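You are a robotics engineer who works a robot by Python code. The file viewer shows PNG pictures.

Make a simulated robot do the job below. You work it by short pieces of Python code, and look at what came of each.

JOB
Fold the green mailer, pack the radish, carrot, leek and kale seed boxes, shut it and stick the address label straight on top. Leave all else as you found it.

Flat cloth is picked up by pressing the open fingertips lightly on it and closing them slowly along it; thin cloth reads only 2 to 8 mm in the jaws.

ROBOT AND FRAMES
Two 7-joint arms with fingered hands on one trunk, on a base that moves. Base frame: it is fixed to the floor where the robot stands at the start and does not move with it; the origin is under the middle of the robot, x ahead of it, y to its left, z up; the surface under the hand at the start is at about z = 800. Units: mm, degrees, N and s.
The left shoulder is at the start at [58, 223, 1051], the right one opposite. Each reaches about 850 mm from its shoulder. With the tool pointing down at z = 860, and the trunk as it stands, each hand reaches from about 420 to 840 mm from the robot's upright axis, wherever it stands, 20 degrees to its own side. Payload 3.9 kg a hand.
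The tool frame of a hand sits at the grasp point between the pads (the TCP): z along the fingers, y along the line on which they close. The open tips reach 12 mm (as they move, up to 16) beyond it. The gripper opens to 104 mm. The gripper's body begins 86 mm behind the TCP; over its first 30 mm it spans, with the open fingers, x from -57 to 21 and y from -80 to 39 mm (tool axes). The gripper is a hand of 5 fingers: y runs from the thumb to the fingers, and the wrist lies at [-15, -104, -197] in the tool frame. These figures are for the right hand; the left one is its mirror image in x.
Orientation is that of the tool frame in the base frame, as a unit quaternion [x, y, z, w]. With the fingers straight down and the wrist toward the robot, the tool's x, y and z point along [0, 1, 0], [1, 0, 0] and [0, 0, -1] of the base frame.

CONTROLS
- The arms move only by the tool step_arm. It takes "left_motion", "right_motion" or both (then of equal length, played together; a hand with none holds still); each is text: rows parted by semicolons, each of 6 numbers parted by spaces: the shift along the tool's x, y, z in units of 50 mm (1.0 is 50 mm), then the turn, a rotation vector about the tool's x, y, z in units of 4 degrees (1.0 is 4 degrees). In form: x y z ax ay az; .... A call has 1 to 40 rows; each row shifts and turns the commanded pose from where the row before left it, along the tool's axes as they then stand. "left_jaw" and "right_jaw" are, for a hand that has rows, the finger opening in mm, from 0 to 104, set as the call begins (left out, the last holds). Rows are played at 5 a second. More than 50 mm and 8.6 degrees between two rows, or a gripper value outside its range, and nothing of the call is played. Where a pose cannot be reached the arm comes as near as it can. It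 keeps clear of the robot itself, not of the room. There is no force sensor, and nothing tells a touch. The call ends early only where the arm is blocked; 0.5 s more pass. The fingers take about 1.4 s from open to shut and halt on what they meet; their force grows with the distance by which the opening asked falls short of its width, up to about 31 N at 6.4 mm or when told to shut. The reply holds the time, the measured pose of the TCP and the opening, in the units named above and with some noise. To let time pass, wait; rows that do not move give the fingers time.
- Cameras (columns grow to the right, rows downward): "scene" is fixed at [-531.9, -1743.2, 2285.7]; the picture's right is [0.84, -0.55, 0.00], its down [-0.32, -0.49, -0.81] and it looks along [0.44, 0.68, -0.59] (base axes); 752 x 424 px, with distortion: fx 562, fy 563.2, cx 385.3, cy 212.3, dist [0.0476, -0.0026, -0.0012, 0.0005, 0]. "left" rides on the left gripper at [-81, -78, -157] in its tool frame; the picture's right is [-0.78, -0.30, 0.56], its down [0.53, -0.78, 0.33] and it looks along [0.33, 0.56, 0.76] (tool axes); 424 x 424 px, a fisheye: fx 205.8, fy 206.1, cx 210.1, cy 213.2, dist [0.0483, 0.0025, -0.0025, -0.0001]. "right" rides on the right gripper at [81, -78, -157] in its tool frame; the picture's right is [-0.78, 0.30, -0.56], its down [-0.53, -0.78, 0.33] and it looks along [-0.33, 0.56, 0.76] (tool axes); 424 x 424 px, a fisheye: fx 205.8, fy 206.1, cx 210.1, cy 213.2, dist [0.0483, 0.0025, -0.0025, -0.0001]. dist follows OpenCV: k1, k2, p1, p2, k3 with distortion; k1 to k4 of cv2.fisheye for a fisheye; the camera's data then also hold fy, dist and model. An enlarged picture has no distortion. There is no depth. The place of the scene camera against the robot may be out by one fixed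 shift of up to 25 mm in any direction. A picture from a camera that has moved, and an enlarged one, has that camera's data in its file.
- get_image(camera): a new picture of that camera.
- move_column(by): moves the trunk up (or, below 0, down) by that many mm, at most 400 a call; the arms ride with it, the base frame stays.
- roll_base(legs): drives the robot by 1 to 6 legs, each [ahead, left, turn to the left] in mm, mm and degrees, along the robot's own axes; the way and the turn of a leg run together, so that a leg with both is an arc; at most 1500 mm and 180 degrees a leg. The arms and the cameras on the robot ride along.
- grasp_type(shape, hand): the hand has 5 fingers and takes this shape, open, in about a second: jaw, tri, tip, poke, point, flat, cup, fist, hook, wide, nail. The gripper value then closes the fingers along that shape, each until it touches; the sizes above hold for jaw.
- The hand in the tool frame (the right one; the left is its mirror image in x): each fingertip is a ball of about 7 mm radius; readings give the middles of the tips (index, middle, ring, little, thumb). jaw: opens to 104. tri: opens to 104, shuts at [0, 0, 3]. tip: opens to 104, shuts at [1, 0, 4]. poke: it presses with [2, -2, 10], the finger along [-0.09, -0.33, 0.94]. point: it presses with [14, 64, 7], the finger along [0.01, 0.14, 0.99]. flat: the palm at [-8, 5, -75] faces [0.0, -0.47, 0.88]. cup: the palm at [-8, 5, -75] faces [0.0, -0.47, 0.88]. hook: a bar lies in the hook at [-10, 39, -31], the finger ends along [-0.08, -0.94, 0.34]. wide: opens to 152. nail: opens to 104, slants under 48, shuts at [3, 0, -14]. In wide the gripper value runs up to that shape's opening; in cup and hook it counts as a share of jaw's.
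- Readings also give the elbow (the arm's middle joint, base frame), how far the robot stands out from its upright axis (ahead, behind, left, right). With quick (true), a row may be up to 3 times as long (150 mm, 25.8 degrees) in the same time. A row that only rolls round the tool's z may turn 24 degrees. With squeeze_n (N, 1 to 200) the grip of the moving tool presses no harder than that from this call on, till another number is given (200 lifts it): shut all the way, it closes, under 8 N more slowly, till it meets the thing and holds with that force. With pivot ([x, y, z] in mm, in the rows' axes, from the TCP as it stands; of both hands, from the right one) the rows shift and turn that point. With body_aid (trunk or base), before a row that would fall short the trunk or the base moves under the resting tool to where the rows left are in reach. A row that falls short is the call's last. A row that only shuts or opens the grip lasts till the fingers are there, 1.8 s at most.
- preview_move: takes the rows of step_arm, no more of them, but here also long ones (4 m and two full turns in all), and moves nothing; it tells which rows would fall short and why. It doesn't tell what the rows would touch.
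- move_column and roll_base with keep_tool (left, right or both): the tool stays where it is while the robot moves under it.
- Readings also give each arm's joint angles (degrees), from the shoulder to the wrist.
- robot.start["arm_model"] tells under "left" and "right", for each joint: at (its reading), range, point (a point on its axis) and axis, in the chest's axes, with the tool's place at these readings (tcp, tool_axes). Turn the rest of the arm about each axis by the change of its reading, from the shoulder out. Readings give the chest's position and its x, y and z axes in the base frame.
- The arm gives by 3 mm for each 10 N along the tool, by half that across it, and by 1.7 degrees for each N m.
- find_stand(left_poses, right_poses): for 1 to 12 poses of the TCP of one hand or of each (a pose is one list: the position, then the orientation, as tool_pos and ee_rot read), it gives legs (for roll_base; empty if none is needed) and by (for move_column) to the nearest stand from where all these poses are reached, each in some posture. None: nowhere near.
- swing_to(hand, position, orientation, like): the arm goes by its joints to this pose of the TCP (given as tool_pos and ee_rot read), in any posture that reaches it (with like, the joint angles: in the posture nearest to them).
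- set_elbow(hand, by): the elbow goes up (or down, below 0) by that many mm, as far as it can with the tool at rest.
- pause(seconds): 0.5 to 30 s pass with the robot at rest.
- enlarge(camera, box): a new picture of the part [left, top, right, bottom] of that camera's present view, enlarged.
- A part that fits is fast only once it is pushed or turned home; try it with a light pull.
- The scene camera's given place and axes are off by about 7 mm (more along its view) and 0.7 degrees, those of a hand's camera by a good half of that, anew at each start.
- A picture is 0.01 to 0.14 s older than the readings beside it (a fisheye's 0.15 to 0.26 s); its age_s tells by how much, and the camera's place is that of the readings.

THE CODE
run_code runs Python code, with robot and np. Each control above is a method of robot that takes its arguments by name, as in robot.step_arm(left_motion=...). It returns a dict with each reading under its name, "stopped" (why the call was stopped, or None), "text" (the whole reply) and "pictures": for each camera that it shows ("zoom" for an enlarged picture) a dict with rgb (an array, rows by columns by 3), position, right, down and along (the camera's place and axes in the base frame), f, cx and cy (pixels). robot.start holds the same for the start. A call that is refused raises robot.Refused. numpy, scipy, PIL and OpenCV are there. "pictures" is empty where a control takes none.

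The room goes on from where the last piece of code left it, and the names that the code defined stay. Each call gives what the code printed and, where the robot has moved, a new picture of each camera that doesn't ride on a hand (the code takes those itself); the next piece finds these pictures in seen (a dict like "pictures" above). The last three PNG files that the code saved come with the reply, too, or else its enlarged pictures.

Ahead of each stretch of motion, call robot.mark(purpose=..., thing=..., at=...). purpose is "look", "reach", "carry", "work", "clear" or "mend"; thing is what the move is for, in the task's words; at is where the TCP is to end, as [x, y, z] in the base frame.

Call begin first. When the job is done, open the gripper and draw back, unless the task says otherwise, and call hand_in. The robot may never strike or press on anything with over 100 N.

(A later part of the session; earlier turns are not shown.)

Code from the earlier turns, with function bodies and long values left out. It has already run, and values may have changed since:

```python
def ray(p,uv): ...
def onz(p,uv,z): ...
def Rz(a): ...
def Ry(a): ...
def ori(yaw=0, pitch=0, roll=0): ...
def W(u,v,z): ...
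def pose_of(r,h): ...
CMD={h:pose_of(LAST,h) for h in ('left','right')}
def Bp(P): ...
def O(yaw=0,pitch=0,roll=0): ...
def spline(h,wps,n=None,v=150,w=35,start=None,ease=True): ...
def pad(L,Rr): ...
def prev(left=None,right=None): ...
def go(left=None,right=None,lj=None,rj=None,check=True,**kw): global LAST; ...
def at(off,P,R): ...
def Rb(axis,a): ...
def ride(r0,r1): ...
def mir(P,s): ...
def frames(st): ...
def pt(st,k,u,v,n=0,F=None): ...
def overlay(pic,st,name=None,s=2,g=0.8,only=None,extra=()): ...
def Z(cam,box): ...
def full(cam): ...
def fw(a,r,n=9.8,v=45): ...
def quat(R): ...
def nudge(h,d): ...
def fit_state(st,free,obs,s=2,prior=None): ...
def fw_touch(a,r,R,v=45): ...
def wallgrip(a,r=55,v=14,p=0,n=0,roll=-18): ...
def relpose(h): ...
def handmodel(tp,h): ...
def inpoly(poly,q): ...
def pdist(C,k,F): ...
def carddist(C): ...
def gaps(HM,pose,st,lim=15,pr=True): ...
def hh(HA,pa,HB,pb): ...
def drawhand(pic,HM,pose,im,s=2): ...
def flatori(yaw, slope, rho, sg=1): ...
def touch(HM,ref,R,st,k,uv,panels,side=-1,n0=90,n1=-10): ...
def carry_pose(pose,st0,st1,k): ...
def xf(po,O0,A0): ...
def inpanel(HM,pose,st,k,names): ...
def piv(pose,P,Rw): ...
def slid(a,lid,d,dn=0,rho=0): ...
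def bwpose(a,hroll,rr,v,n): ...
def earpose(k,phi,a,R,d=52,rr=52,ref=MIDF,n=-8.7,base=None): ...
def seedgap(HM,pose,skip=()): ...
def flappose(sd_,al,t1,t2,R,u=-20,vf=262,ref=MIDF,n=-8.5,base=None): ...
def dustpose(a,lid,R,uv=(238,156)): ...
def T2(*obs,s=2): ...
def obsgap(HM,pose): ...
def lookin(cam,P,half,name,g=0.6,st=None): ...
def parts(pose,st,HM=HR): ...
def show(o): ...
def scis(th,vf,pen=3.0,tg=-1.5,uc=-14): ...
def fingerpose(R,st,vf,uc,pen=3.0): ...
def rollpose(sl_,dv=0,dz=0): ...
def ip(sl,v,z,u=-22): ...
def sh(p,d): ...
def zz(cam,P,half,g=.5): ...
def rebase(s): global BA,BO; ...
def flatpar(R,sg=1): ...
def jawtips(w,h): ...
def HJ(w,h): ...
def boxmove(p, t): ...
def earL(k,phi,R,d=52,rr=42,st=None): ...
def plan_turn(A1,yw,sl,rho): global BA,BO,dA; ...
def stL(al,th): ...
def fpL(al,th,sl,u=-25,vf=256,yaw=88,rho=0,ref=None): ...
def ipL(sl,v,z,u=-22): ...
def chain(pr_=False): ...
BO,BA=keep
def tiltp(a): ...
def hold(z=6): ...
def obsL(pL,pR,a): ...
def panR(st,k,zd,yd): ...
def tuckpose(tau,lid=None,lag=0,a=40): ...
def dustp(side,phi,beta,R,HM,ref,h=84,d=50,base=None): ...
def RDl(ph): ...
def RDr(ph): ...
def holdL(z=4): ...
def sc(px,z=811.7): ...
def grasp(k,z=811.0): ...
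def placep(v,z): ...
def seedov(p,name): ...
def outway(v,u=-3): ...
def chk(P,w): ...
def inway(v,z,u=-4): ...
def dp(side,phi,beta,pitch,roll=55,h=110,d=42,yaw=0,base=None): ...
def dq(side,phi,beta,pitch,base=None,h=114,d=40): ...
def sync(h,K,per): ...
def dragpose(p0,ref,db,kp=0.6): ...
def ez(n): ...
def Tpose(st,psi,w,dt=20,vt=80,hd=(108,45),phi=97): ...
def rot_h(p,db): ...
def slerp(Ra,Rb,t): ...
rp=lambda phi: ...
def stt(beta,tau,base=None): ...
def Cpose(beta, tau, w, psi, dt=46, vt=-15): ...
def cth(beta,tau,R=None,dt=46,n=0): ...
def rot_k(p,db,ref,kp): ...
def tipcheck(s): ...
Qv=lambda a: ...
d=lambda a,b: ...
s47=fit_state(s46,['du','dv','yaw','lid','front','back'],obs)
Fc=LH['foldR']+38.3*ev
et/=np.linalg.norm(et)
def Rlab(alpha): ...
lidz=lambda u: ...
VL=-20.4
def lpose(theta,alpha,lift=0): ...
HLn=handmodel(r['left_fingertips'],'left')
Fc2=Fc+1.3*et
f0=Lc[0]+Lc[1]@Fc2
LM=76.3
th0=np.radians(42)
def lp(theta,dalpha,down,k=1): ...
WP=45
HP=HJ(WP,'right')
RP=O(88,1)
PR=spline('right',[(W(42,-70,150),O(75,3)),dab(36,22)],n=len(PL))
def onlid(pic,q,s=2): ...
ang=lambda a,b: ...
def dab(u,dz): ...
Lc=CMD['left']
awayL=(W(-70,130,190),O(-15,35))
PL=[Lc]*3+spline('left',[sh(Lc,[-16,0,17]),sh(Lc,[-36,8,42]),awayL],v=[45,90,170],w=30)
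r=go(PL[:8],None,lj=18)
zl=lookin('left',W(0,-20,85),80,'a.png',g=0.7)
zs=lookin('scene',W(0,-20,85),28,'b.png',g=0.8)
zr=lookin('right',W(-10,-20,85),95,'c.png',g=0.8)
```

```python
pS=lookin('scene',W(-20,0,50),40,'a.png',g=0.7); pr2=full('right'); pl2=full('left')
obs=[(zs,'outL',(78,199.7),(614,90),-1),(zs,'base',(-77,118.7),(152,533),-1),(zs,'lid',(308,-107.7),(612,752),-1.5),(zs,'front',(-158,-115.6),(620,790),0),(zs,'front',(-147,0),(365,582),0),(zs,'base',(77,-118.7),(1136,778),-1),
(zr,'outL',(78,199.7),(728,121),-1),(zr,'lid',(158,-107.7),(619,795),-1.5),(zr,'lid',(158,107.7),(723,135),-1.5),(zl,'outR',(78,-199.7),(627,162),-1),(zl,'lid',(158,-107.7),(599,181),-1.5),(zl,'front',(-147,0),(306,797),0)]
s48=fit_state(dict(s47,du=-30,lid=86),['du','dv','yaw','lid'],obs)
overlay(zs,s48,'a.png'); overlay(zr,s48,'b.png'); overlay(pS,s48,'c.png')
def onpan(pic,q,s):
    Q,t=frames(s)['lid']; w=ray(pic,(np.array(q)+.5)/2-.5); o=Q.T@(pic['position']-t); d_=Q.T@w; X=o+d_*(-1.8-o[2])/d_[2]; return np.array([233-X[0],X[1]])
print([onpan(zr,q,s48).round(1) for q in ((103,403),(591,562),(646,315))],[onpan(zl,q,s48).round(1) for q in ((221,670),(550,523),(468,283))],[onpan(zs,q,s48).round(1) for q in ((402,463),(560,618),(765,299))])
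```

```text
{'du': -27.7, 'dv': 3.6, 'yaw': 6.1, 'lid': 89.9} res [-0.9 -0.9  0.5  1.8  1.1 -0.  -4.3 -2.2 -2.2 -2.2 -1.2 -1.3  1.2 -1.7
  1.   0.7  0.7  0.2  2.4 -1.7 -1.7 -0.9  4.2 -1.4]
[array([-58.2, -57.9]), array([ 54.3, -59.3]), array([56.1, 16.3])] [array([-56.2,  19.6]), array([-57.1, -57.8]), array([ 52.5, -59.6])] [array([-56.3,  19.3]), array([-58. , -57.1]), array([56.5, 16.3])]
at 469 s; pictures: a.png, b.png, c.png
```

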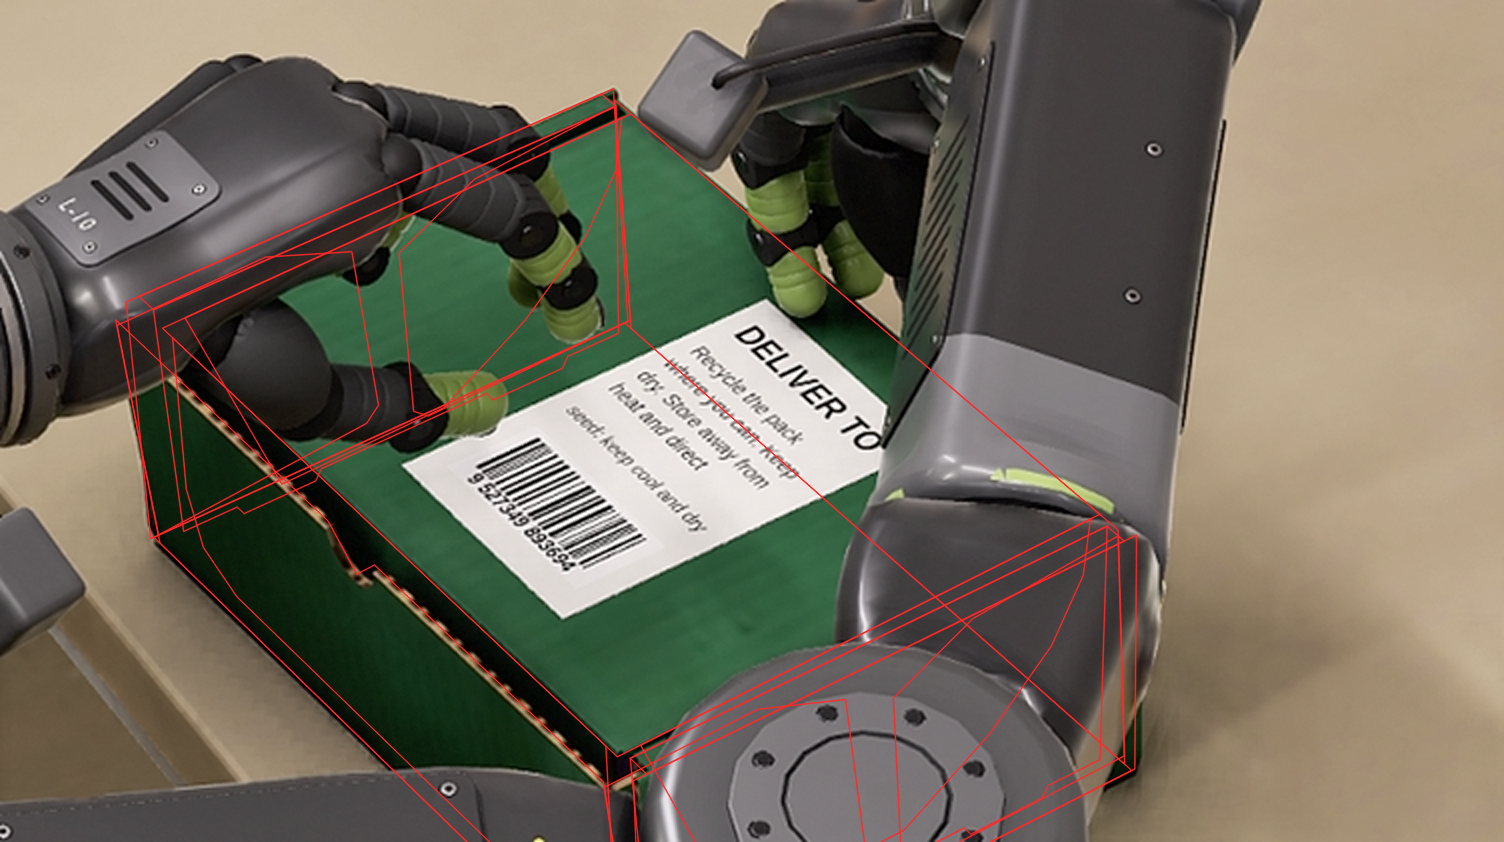

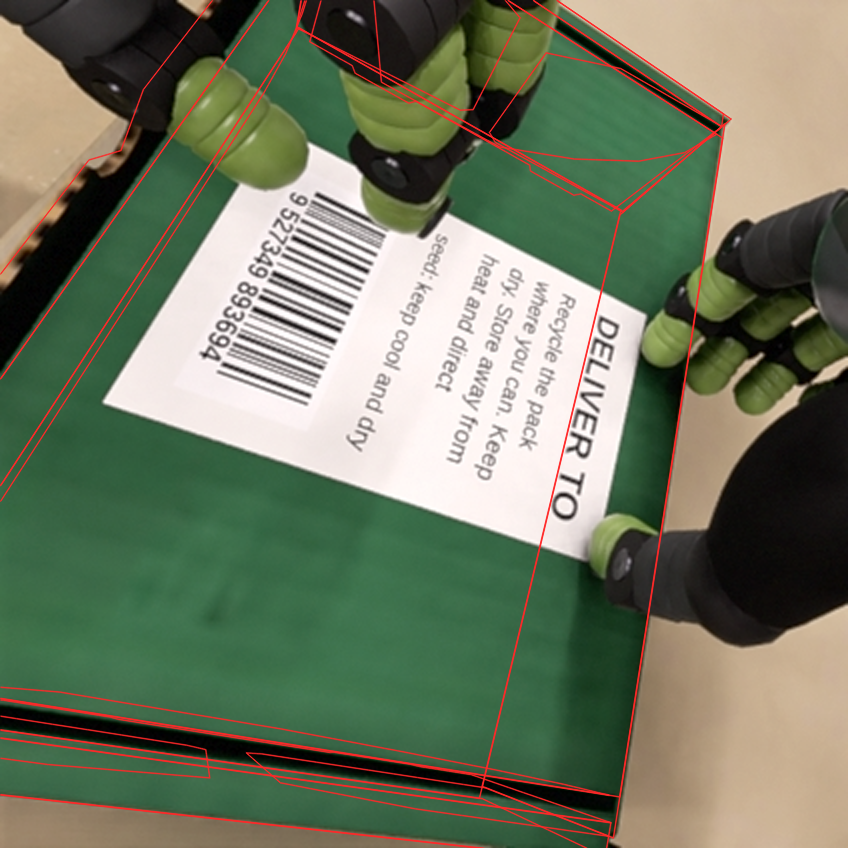

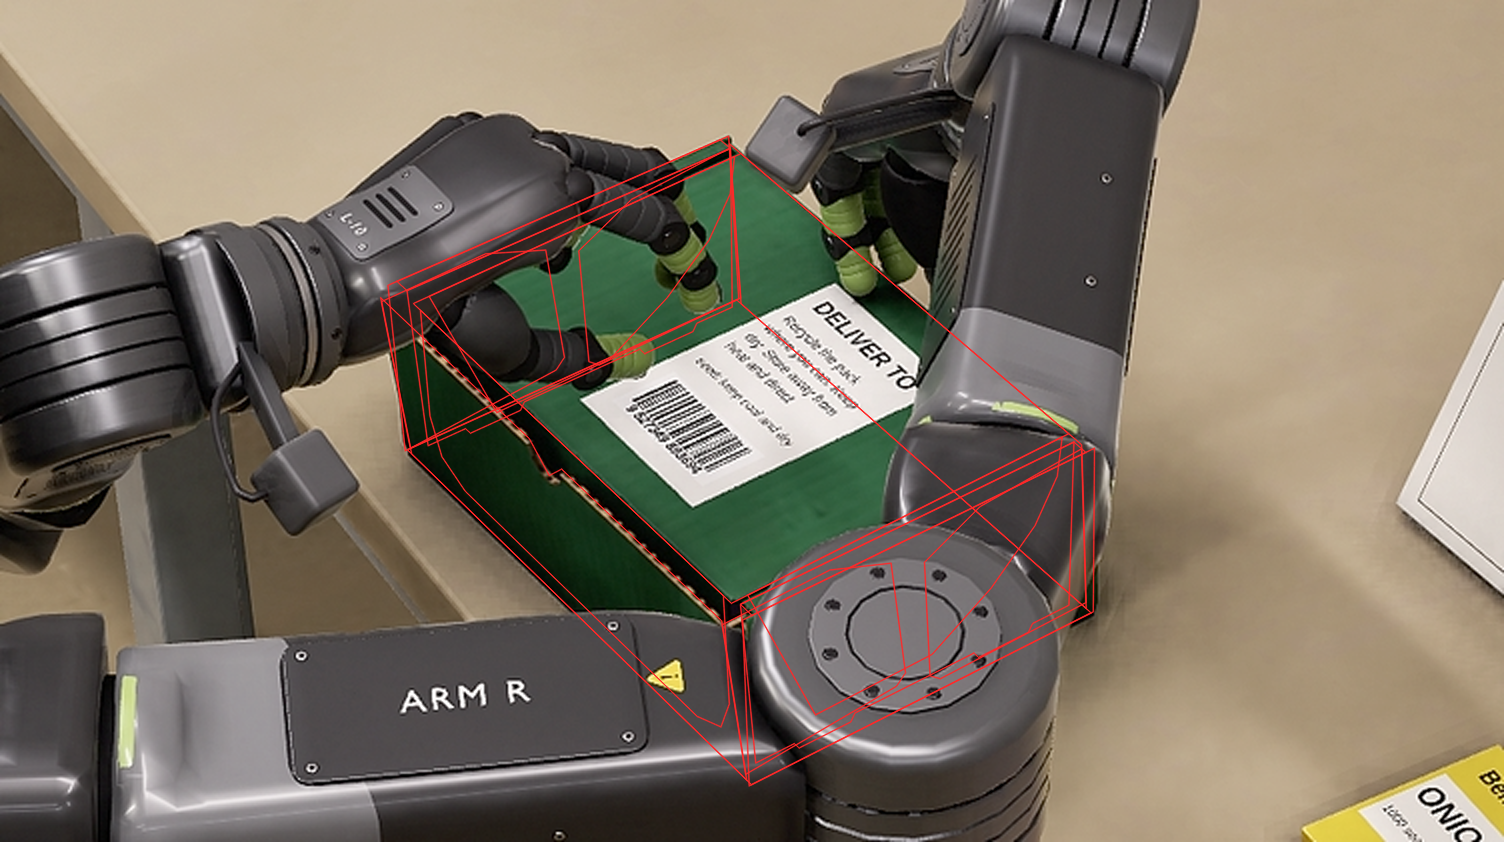

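```python
rebase(s48); s49=dict(s48,lid=90.9)
print([W(u_,v_,0).round() for u_ in(-85,79) for v_ in(120,-120)])
RP=O(86,1)
def dab(u,dz): return (W(u-1.5,-20,lidz(u)+0.3+11.3+dz-0.8),RP)
Rc=CMD['right']; Lc=CMD['left']
awayL=(np.array([235,30,1000.]),ori(-20,35))
PL=spline('left',[(Lc[0]+[-4,50,28],slerp(Lc[1],awayL[1],0.2)),awayL],v=[140,170],w=30)
K=[sh(Rc,[-1,0,18]),dab(28,20),dab(0,12),dab(-2,2),dab(-2,-3),dab(-2,-3),dab(-5,10),dab(-24,17),dab(-40,11),dab(-42,2),dab(-42,-3.5),dab(-42,-3.5)]
PR=sync('right',K,[3,2,2,1,2,1,2,1,1,1,2,2])
HLn=handmodel(r['left_fingertips'],'left'); HRn=handmodel(r['right_fingertips'],'right')
print(min(hh(HLn,a_,HRn,b_) for a_,b_ in zip(*pad(PL,PR))), min(min(v[0] for v in gaps(HLn,p,s49,pr=False).values()) for p in PL), min(obsgap(HLn,p) for p in PL))
robot.mark(purpose='work',thing='address label',at=PR[-1][0].round().tolist())
r=go(PL,PR)
pS=lookin('scene',W(0,0,50),40,'a.png',g=0.7,st=s49)
zl=lookin('left',W(0,-20,60),90,'b.png',g=0.7)
zr=lookin('right',W(0,-20,85),110,'c.png',g=0.8)
```

```text
BO [ 274.6 -208.2  799.4] BA 4.54
[array([180., -95., 799.]), array([ 199., -335.,  799.]), array([344., -82., 799.]), array([ 363., -322.,  799.])]
(58, 'middle2', 'palm') 38.91031273878783 (296, 'block', 'little2')
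20 rows: left hand would fall short: row 4, 5, 6, 7, 8, 9, 10 (row 4: joint 4 at its end (1 is at the shoulder); short by 17.0 mm and 2.0 degrees; another posture of the arm reaches the last pose; with body_aid the robot looks for a place from which the rows are in reach)
Traceback (most recent call last):
  File "code258", line 13, in <module>
    r=go(PL,PR)
  File "code12", line 53, in go
    if check and not prev(left,right): raise RuntimeError('not in reach')
                                       ^^^^^^^^^^^^^^^^^^^^^^^^^^^^^^^^^^
RuntimeError: not in reach
at 469 s; pictures: scene
```

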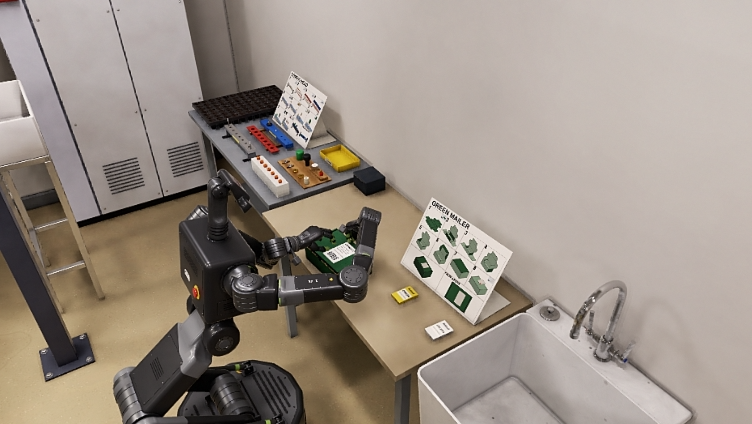

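```python
awayL=(np.array([330,20,975.]),ori(-25,50))
PL=spline('left',[(Lc[0]+[12,70,24],slerp(Lc[1],awayL[1],0.3)),awayL],v=[140,170],w=30)
m=min(hh(HLn,a_,HRn,b_) for a_,b_ in zip(*pad(PL,PR))); print(m, min(min(v[0] for v in gaps(HLn,p,s49,pr=False).values()) for p in PL), min(obsgap(HLn,p) for p in PL))
assert m[0]>25
robot.mark(purpose='work',thing='address label',at=PR[-1][0].round().tolist())
r=go(PL,PR)
pS=lookin('scene',W(0,0,50),40,'a.png',g=0.7,st=s49)
zl=lookin('left',W(0,-20,60),90,'b.png',g=0.7)
zr=lookin('right',W(0,-20,85),110,'c.png',g=0.8)
```

```text
(45, 'index3', 'index1') 37.18503191752955 (217, 'greytable', 'wristjoint')
20 rows: left hand would fall short: row 5, 6, 7, 8, 9, 10 (row 5: joint 4 at its end (1 is at the shoulder); short by 28.0 mm and 3.0 degrees; another posture of the arm reaches the last pose; with body_aid the robot looks for a place from which the rows are in reach)
Traceback (most recent call last):
  File "code259", line 6, in <module>
    r=go(PL,PR)
  File "code12", line 53, in go
    if check and not prev(left,right): raise RuntimeError('not in reach')
                                       ^^^^^^^^^^^^^^^^^^^^^^^^^^^^^^^^^^
RuntimeError: not in reach
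at 469 s; pictures: scene
```

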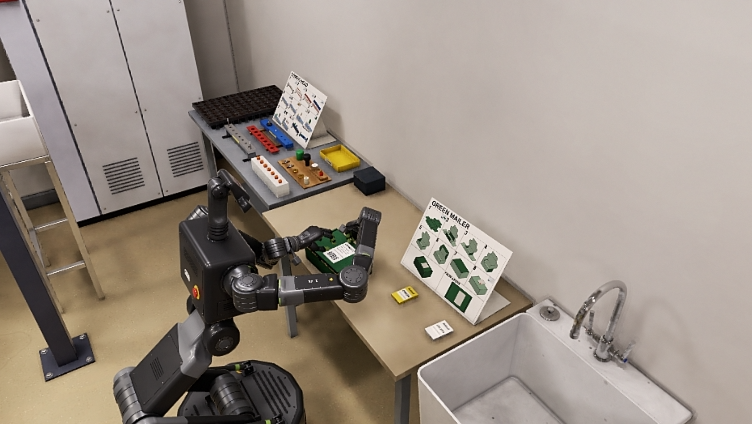

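```python
SH=np.array([-157,20,1051.])
awayL=(np.array([345,0,985.]),ori(-30,25))
PL=spline('left',[(Lc[0]+[20,62,24],ori(-16,24)),awayL],v=[140,170],w=33)
print([int(np.linalg.norm(p[0]+p[1]@[15,-104,-197]-SH)) for p in PL])
m=min(hh(HLn,a_,HRn,b_) for a_,b_ in zip(*pad(PL,PR))); print(m, min(min(v[0] for v in gaps(HLn,p,s49,pr=False).values()) for p in PL))
if m[0]>25 and prev(PL,PR):
    robot.mark(purpose='work',thing='address label',at=PR[-1][0].round().tolist())
    r=go(PL,PR,check=False)
    pS=lookin('scene',W(0,0,50),40,'a.png',g=0.7,st=s49)
    zl=lookin('left',W(0,-20,60),90,'b.png',g=0.7)
    zr=lookin('right',W(0,-20,85),110,'c.png',g=0.8)
```

```text
[291, 280, 270, 268, 274, 276, 281, 293, 312, 339, 362, 371]
(12, 'index2', 'index1') 36.29143150901058
at 469 s; pictures: none, as the robot has not moved
```

```python
PL=spline('left',[(Lc[0]+[10,66,24],ori(-16,22)),awayL],v=[140,170],w=34)
PR2=[Rc]*3+PR
m=min(hh(HLn,a_,HRn,b_) for a_,b_ in zip(*pad(PL,PR2))); print(m, min(min(v[0] for v in gaps(HLn,p,s49,pr=False).values()) for p in PL))
if m[0]>20 and prev(PL,PR2):
    robot.mark(purpose='work',thing='address label',at=PR[-1][0].round().tolist())
    r=go(PL,PR2,check=False)
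    pS=lookin('scene',W(0,0,50),40,'a.png',g=0.7,st=s49)
    zl=lookin('left',W(0,-20,60),90,'b.png',g=0.7)
    zr=lookin('right',W(0,-20,85),110,'c.png',g=0.8)
```

```text
(50, 'middle2', 'palm') 36.31210132183656
23 rows: every row is in reach
t 474.1 stopped: None
left B [ 85.  202.6 187.8] err [-1.7  0.6  2.2] [ 0.1 -0.   0.8] w 18.2 idx [ 93.5 186.6 190.9] thumb [ 73.7 210.5 177.7] q [ 55  30  -6 116  52 -88   4] elb [ 56. 179. 868.]
    tips [[-8.6, 15.8, 3.9], [8.6, 15.6, 4.0], [24.7, -7.1, -55.4], [36.2, -9.2, -62.9], [0.3, -16.7, 3.4]]
right B [-41.1 -17.2  93.8] err [2.4 2.8 5.9] [-0.2 -0.3 -0.8] w 45.6 idx [-44.8  12.9  90.2] thumb [-43.7 -48.   90. ] q [ 97  36 -80 104 105 -63 -24] elb [ 117. -607. 1045.]
    tips [[6.2, 29.6, 4.0], [-11.3, 28.9, 3.9], [-28.6, 31.1, 0.5], [-41.8, 32.5, -12.0], [0.0, -31.0, 3.4]]
at 474 s; pictures: scene, a.png, b.png, c.png
```

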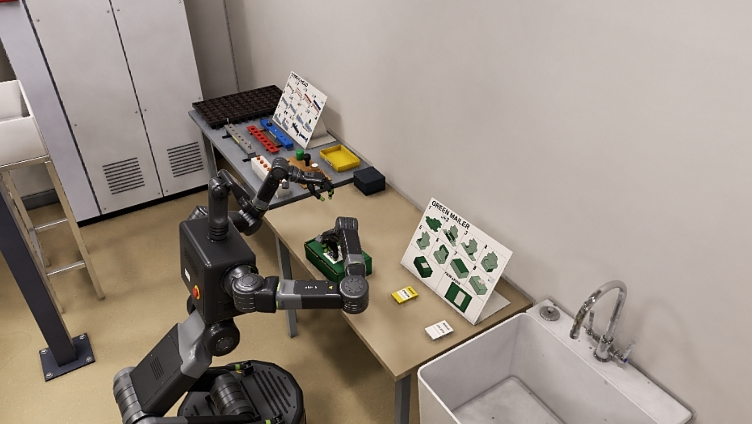

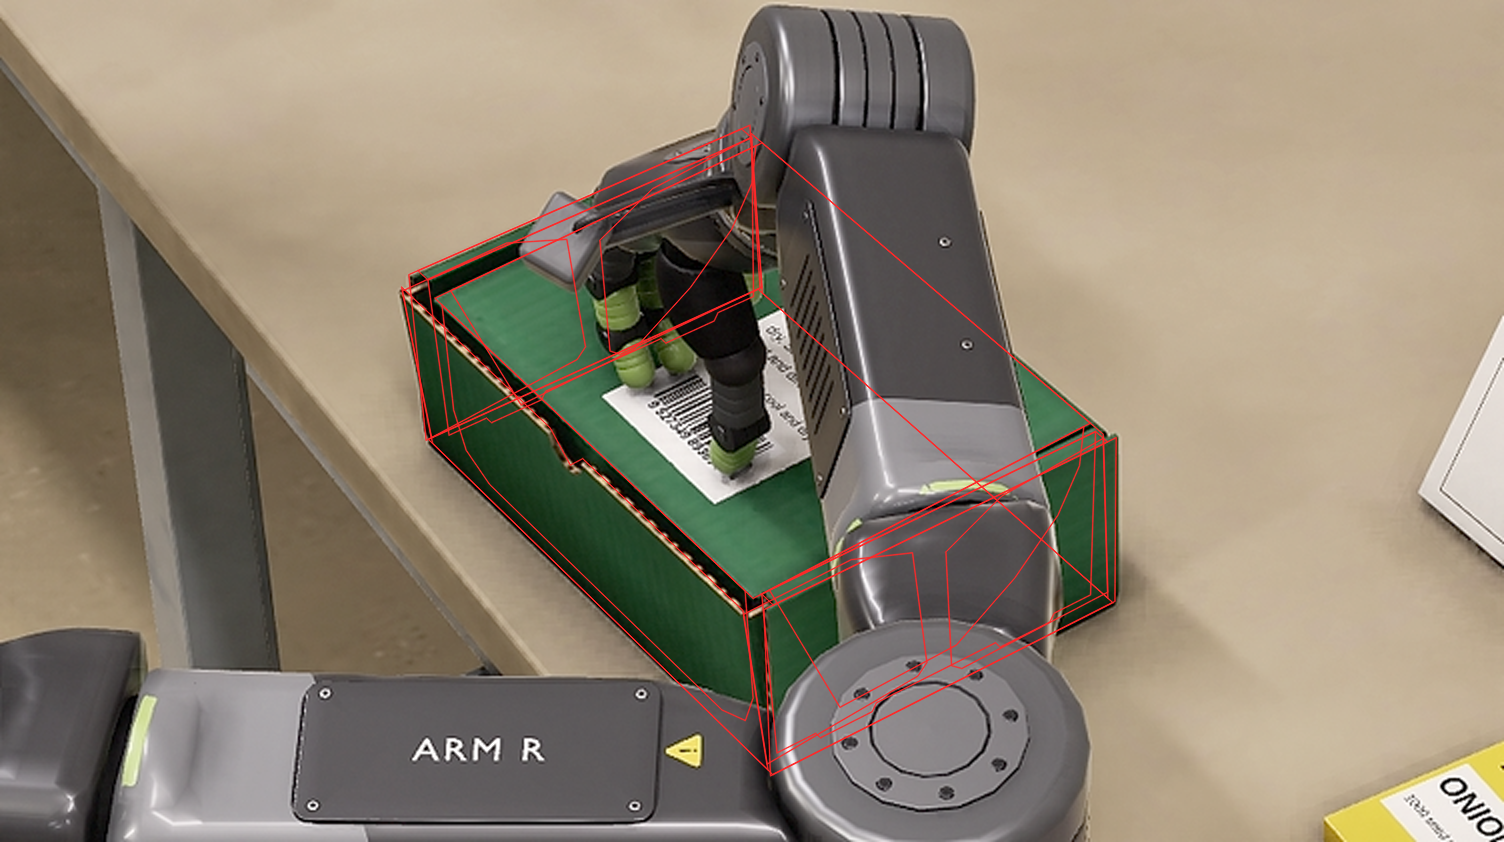

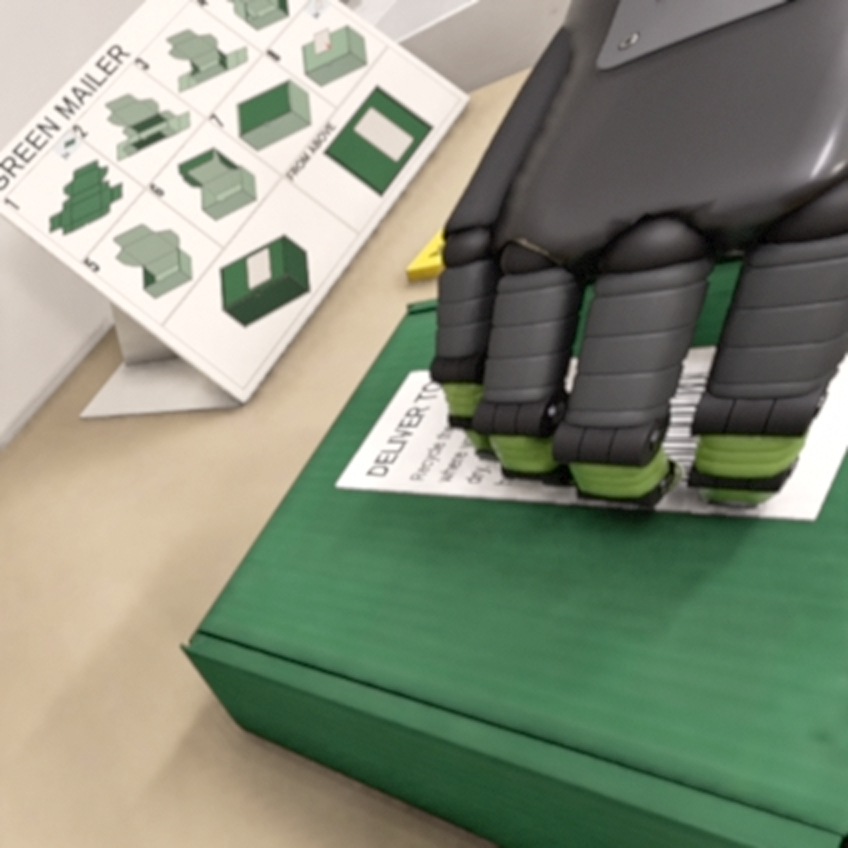

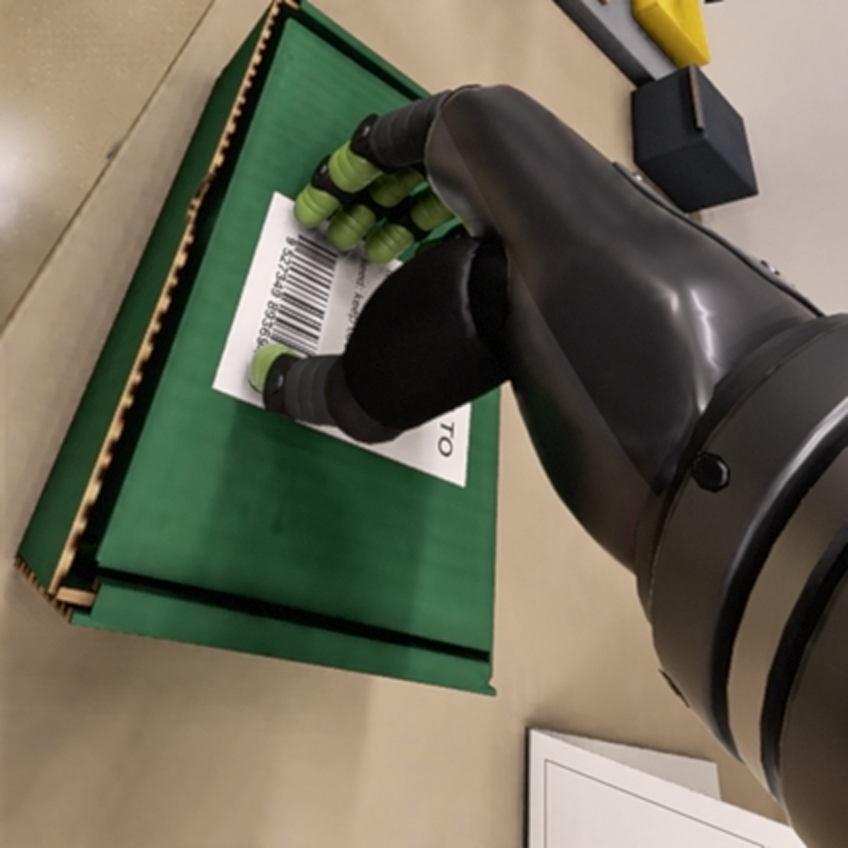

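```python
def dabc(u,dz): return sh(dab(u,dz),[0,-31,0])
K=[dab(-42,9),sh(dab(-42,14),[0,-16,0]),dabc(-42,9),dabc(-42,2),dabc(-42,-2),dabc(-42,-2),dabc(-39,10),dabc(-14,18),dabc(12,11),dabc(14,2),dabc(14,-2),dabc(14,-2)]
PR=sync('right',K,[2,1,1,1,1,1,2,1,1,1,1,1])
robot.mark(purpose='work',thing='address label',at=PR[-1][0].round().tolist())
r=go(None,PR)
Rc=CMD['right']; Lc=CMD['left']
restR=(np.array([265,-470,1010.]),ori(35,10)); restL=(np.array([335,50,1015.]),ori(-25,22))
PR=spline('right',[sh(Rc,[0,-2,30]),(W(5,-130,175),O(66,5)),restR],v=[80,170,170],w=33)
PL=spline('left',[restL],n=len(PR))
H104=HJ(104,'right'); print(min(gaps(H104,p,s49,pr=False)['card'][0] for p in PR), [round(gaps(H104,p,s49,pr=False)['lid'][0]) for p in PR[:5]])
robot.mark(purpose='clear',thing='mailer',at=restR[0].round().tolist())
r=go(None,PR[:3])
r=go(spline('left',[restL],n=len(PR)-3),PR[3:],lj=104,rj=104)
pS=lookin('scene',W(0,0,50),36,'a.png',g=0.7)
zl=lookin('left',W(0,-20,60),90,'b.png',g=0.7)
zr=lookin('right',W(0,-20,60),90,'c.png',g=0.7)
```

```text
14 rows: every row is in reach
t 477.2 stopped: None
left B [ 84.9 202.7 188.2] err [-1.7  0.7  2.6] [ 0.1 -0.   0.8] w 18.2 idx [ 93.4 186.7 191.3] thumb [ 73.7 210.6 178.1] q [ 54  30  -6 116  52 -88   4] elb [ 58. 182. 867.]
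    tips [[-8.6, 15.8, 3.9], [8.6, 15.6, 4.0], [24.7, -7.1, -55.4], [36.2, -9.2, -62.9], [0.3, -16.7, 3.4]]
right B [ 13.1 -49.4  95.5] err [0.6 1.6 4.3] [ 0.3 -0.2 -0.7] w 45.1 idx [  9.4 -19.3  92.1] thumb [ 10.5 -79.1  91.9] q [ 95  35 -78  91 109 -68 -37] elb [ 122. -599. 1039.]
    tips [[6.2, 29.6, 4.0], [-11.3, 28.9, 3.9], [-28.6, 31.1, 0.5], [-41.8, 32.5, -12.0], [0.2, -29.9, 2.9]]
213.05933133457148 [2, 12, 28, 47, 66]
3 rows: every row is in reach
t 479.0 stopped: None
left B [ 85.1 202.4 188.2] err [-1.6  0.4  2.6] [ 0.1 -0.   0.8] w 18.2 idx [ 93.6 186.4 191.3] thumb [ 73.8 210.3 178.1] q [ 55  30  -6 116  52 -89   4] elb [ 58. 184. 867.]
    tips [[-8.6, 15.8, 3.9], [8.6, 15.6, 4.0], [24.7, -7.1, -55.4], [36.2, -9.2, -62.9], [0.3, -16.7, 3.4]]
right B [ 13.6 -50.7 122.4] err [1.1 2.2 1.8] [ 0.4 -0.1 -0.7] w 45.5 idx [  9.8 -20.6 119.1] thumb [ 10.7 -82.1 118.8] q [ 99  35 -77  91 111 -70 -36] elb [ 123. -600. 1053.]
    tips [[6.2, 29.6, 4.0], [-11.3, 28.9, 3.9], [-28.6, 31.1, 0.5], [-41.8, 32.5, -12.0], [0.4, -31.6, 2.8]]
10 rows: every row is in reach
t 481.9 stopped: None
left B [ 77.9 252.9 217.5] err [-2.7  0.2  1.9] [ 0.  -0.4  0.6] w 101.8 idx [121.1 218.8 237.2] thumb [ 30.5 279.3 193.6] q [ 58  35  -3 114  55 -94   6] elb [ 54. 206. 895.]
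    tips [[-8.8, 57.7, 2.4], [9.1, 59.0, 4.1], [24.7, -7.1, -55.4], [36.2, -9.2, -62.9], [0.1, -59.3, 1.5]]
right B [ -32.9 -260.2  209.1] err [-2.6  0.  -1.5] [ 0.6 -0.1 -0.8] w 96.9 idx [  13.2 -226.5  216.2] thumb [ -84.  -289.8  197.1] q [106  76 -72 116  96 -64  10] elb [ -62. -740. 1071.]
    tips [[6.5, 57.1, 3.3], [-11.5, 59.0, 4.4], [-27.9, 60.2, 1.2], [-43.1, 56.8, -19.1], [-0.5, -60.3, 1.1]]
at 484 s; pictures: scene, a.png, b.png, c.png
```

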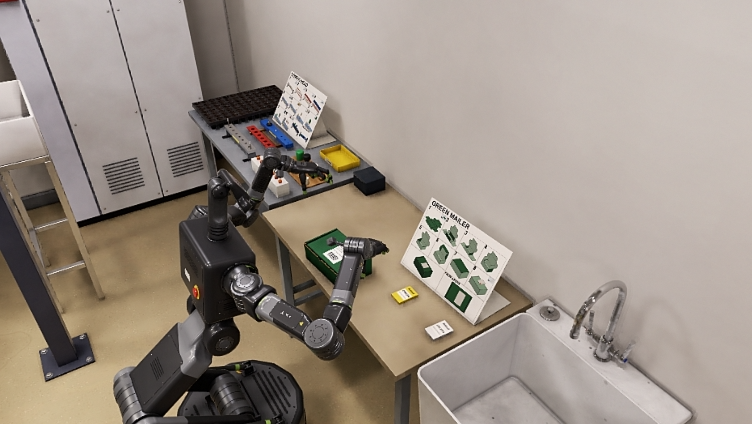

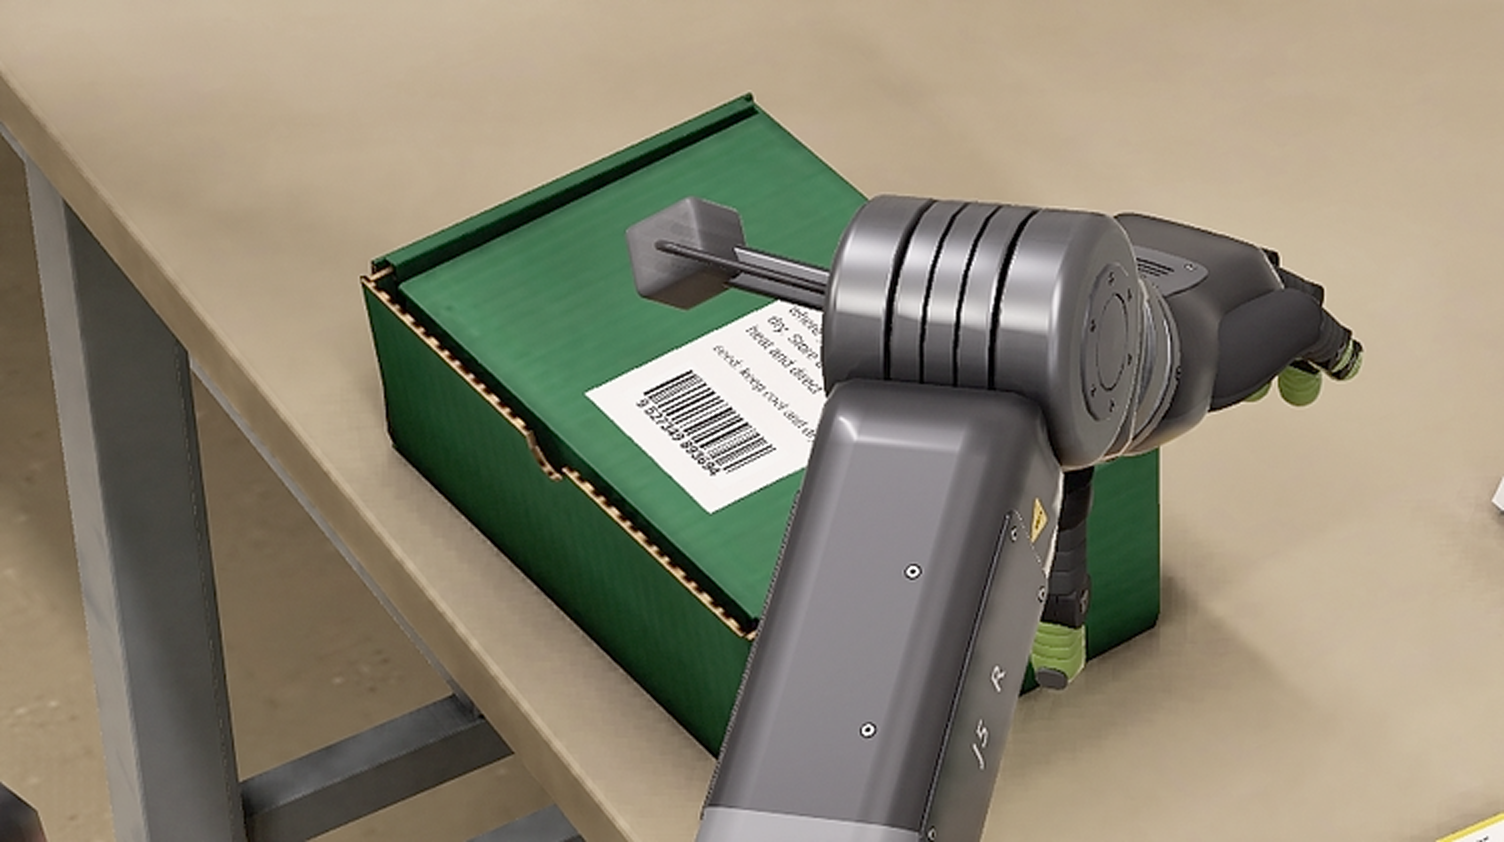

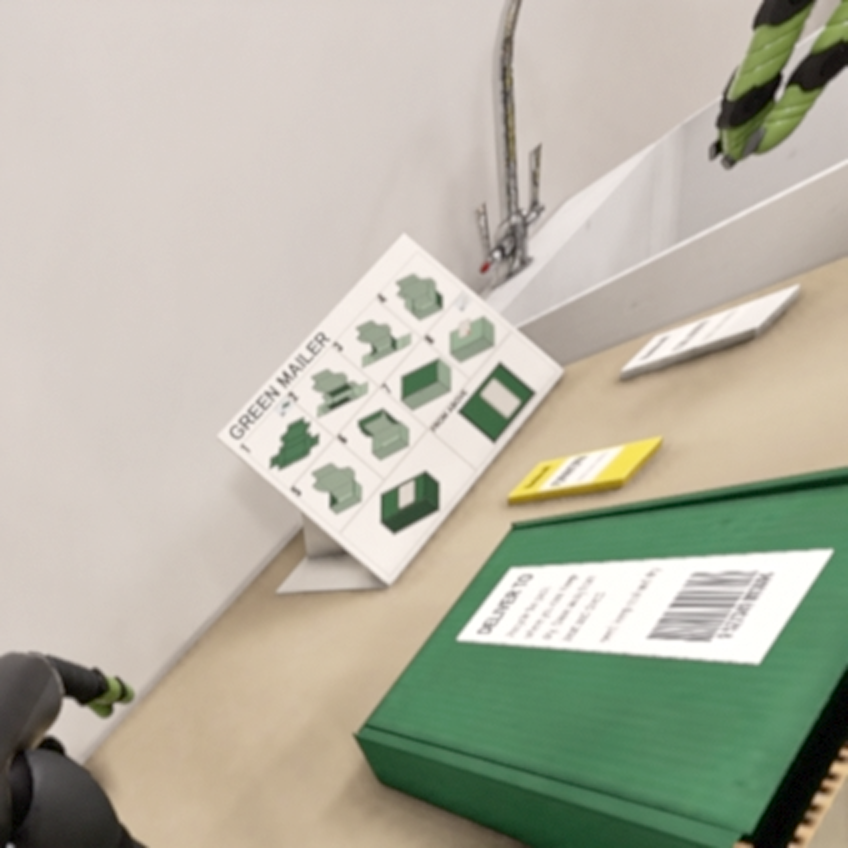

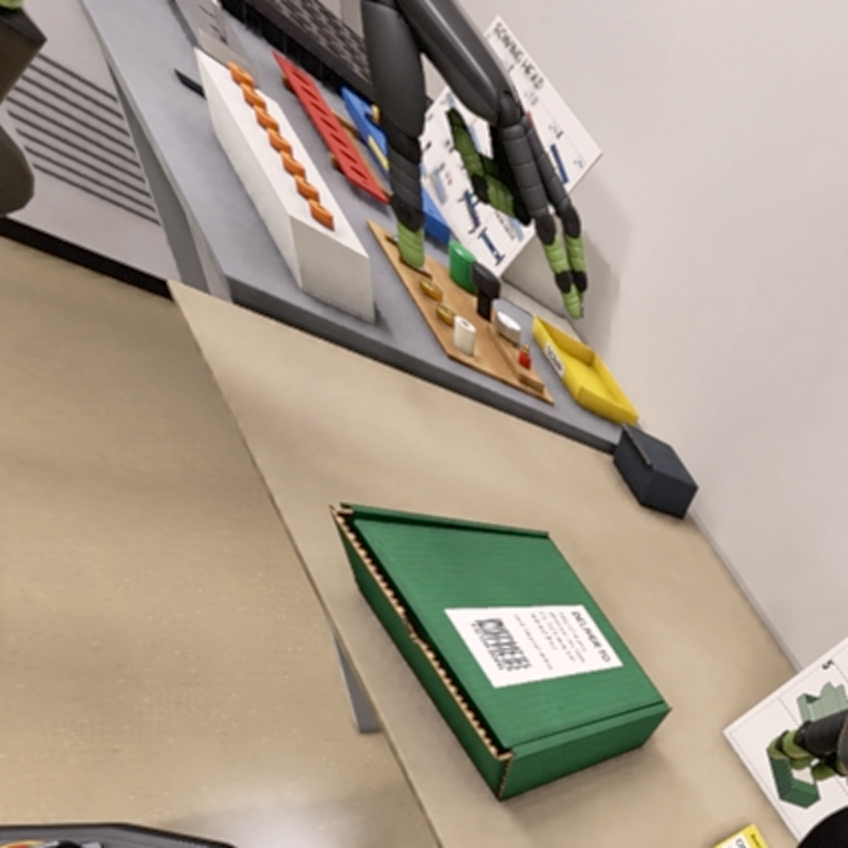

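```python
z1=lookin('right',W(0,-10,70),50,'a.png',g=0.7)
z2=lookin('scene',np.array([400,-590,810.]),30,'b.png',g=0.9); seedov(z2,'b.png')
z3=lookin('left',W(0,0,70),100,'c.png',g=0.7)
for nm,(qa,qb) in {'label right':((493,686),(623,666)),'label left':((445,609),(582,605)),'label near':((493,686),(445,609)),'lid back':((670,709),(548,534)),'wall right':((513,753),(670,709))}.items():
    A_,B_=onlid(zr,qa),onlid(zr,qb); print(nm,A_.round(1),B_.round(1),round(ang(A_,B_),1))
```

```text
label right [-59.1 -57.3  80. ] [ 54.8 -61.   83.7] -1.8
label left [-57.1  18.   80.1] [56.3 17.  83.8] -0.5
label near [-59.1 -57.3  80. ] [-57.1  18.   80.1] 88.5
lid back [  73.  -120.4   84.3] [ 73.3 113.2  84.3] 89.9
wall right [ -73.3 -115.    79.6] [  73.  -120.4   84.3] -2.1
at 489 s; pictures: a.png, b.png, c.png
```

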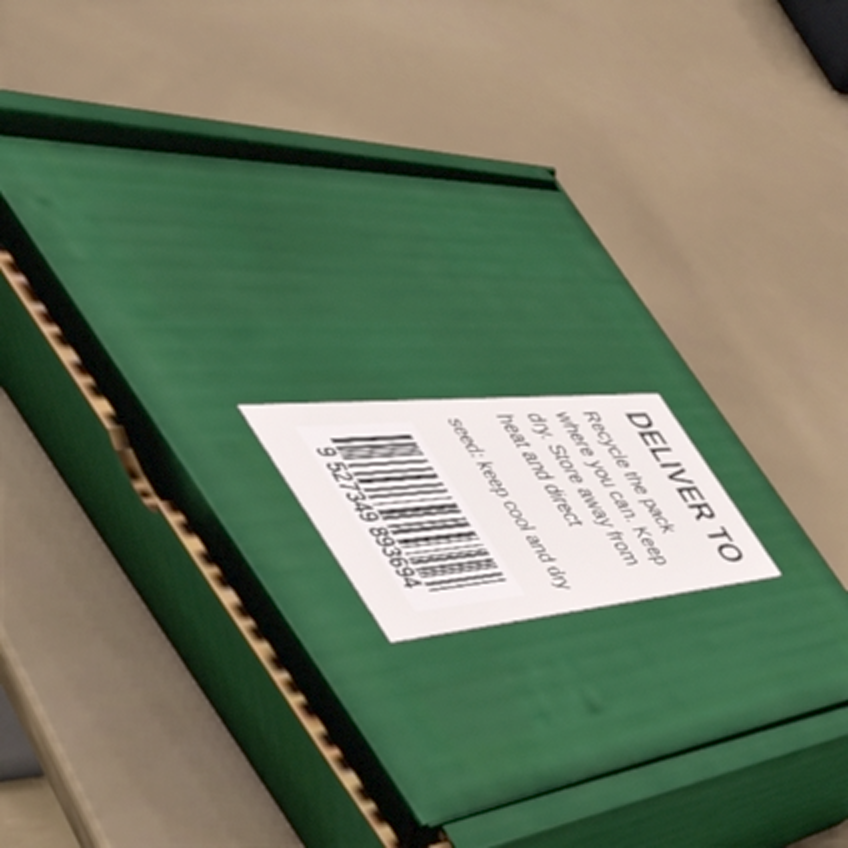

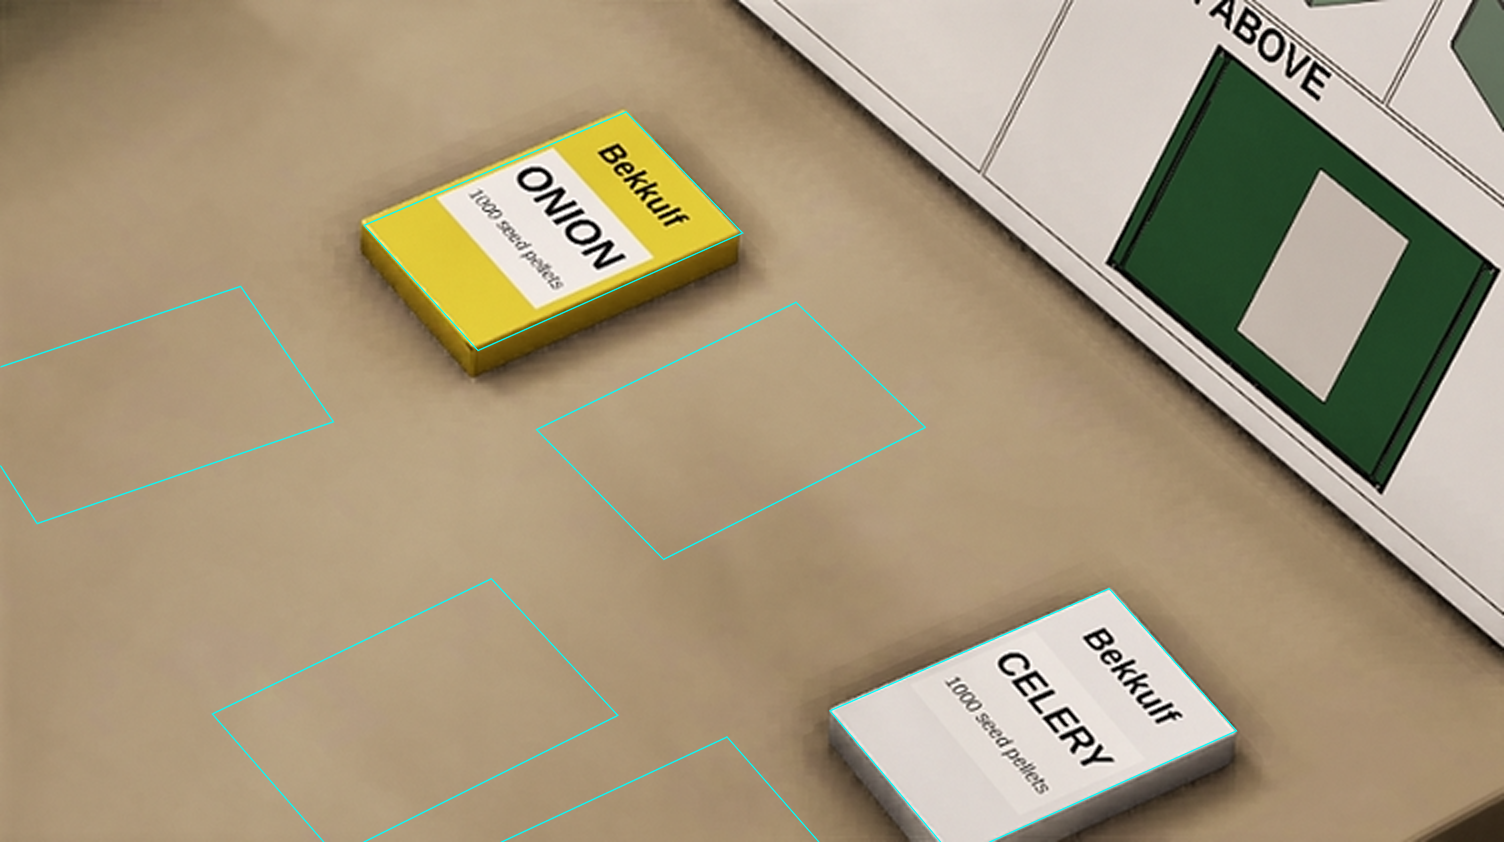

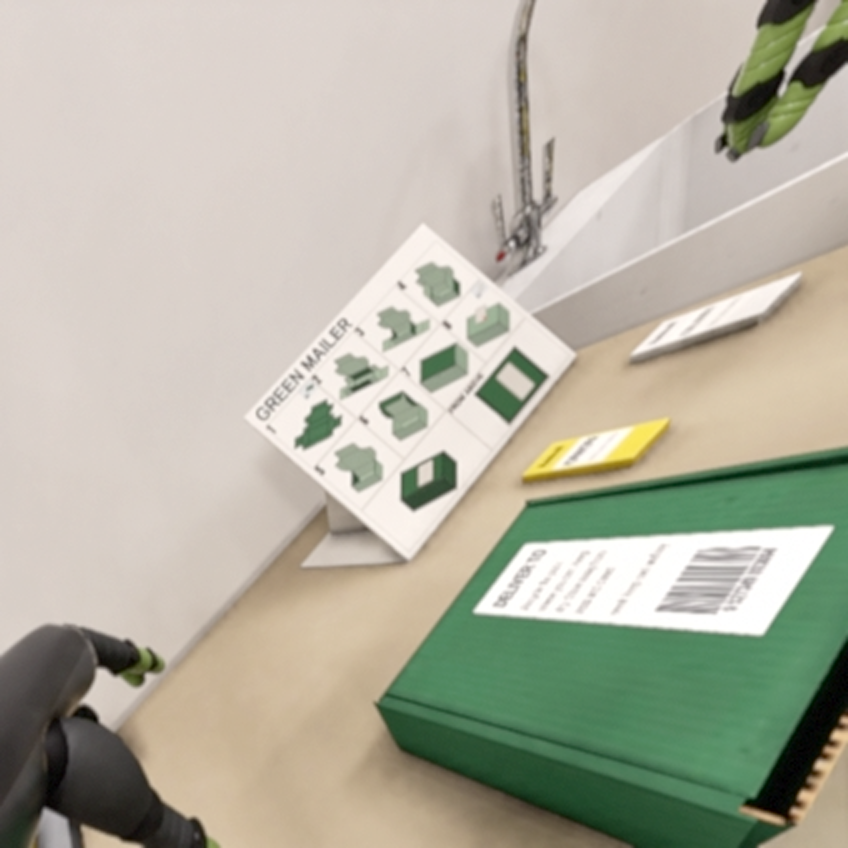

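Request:
hand_in()

```text
Handed in.
```

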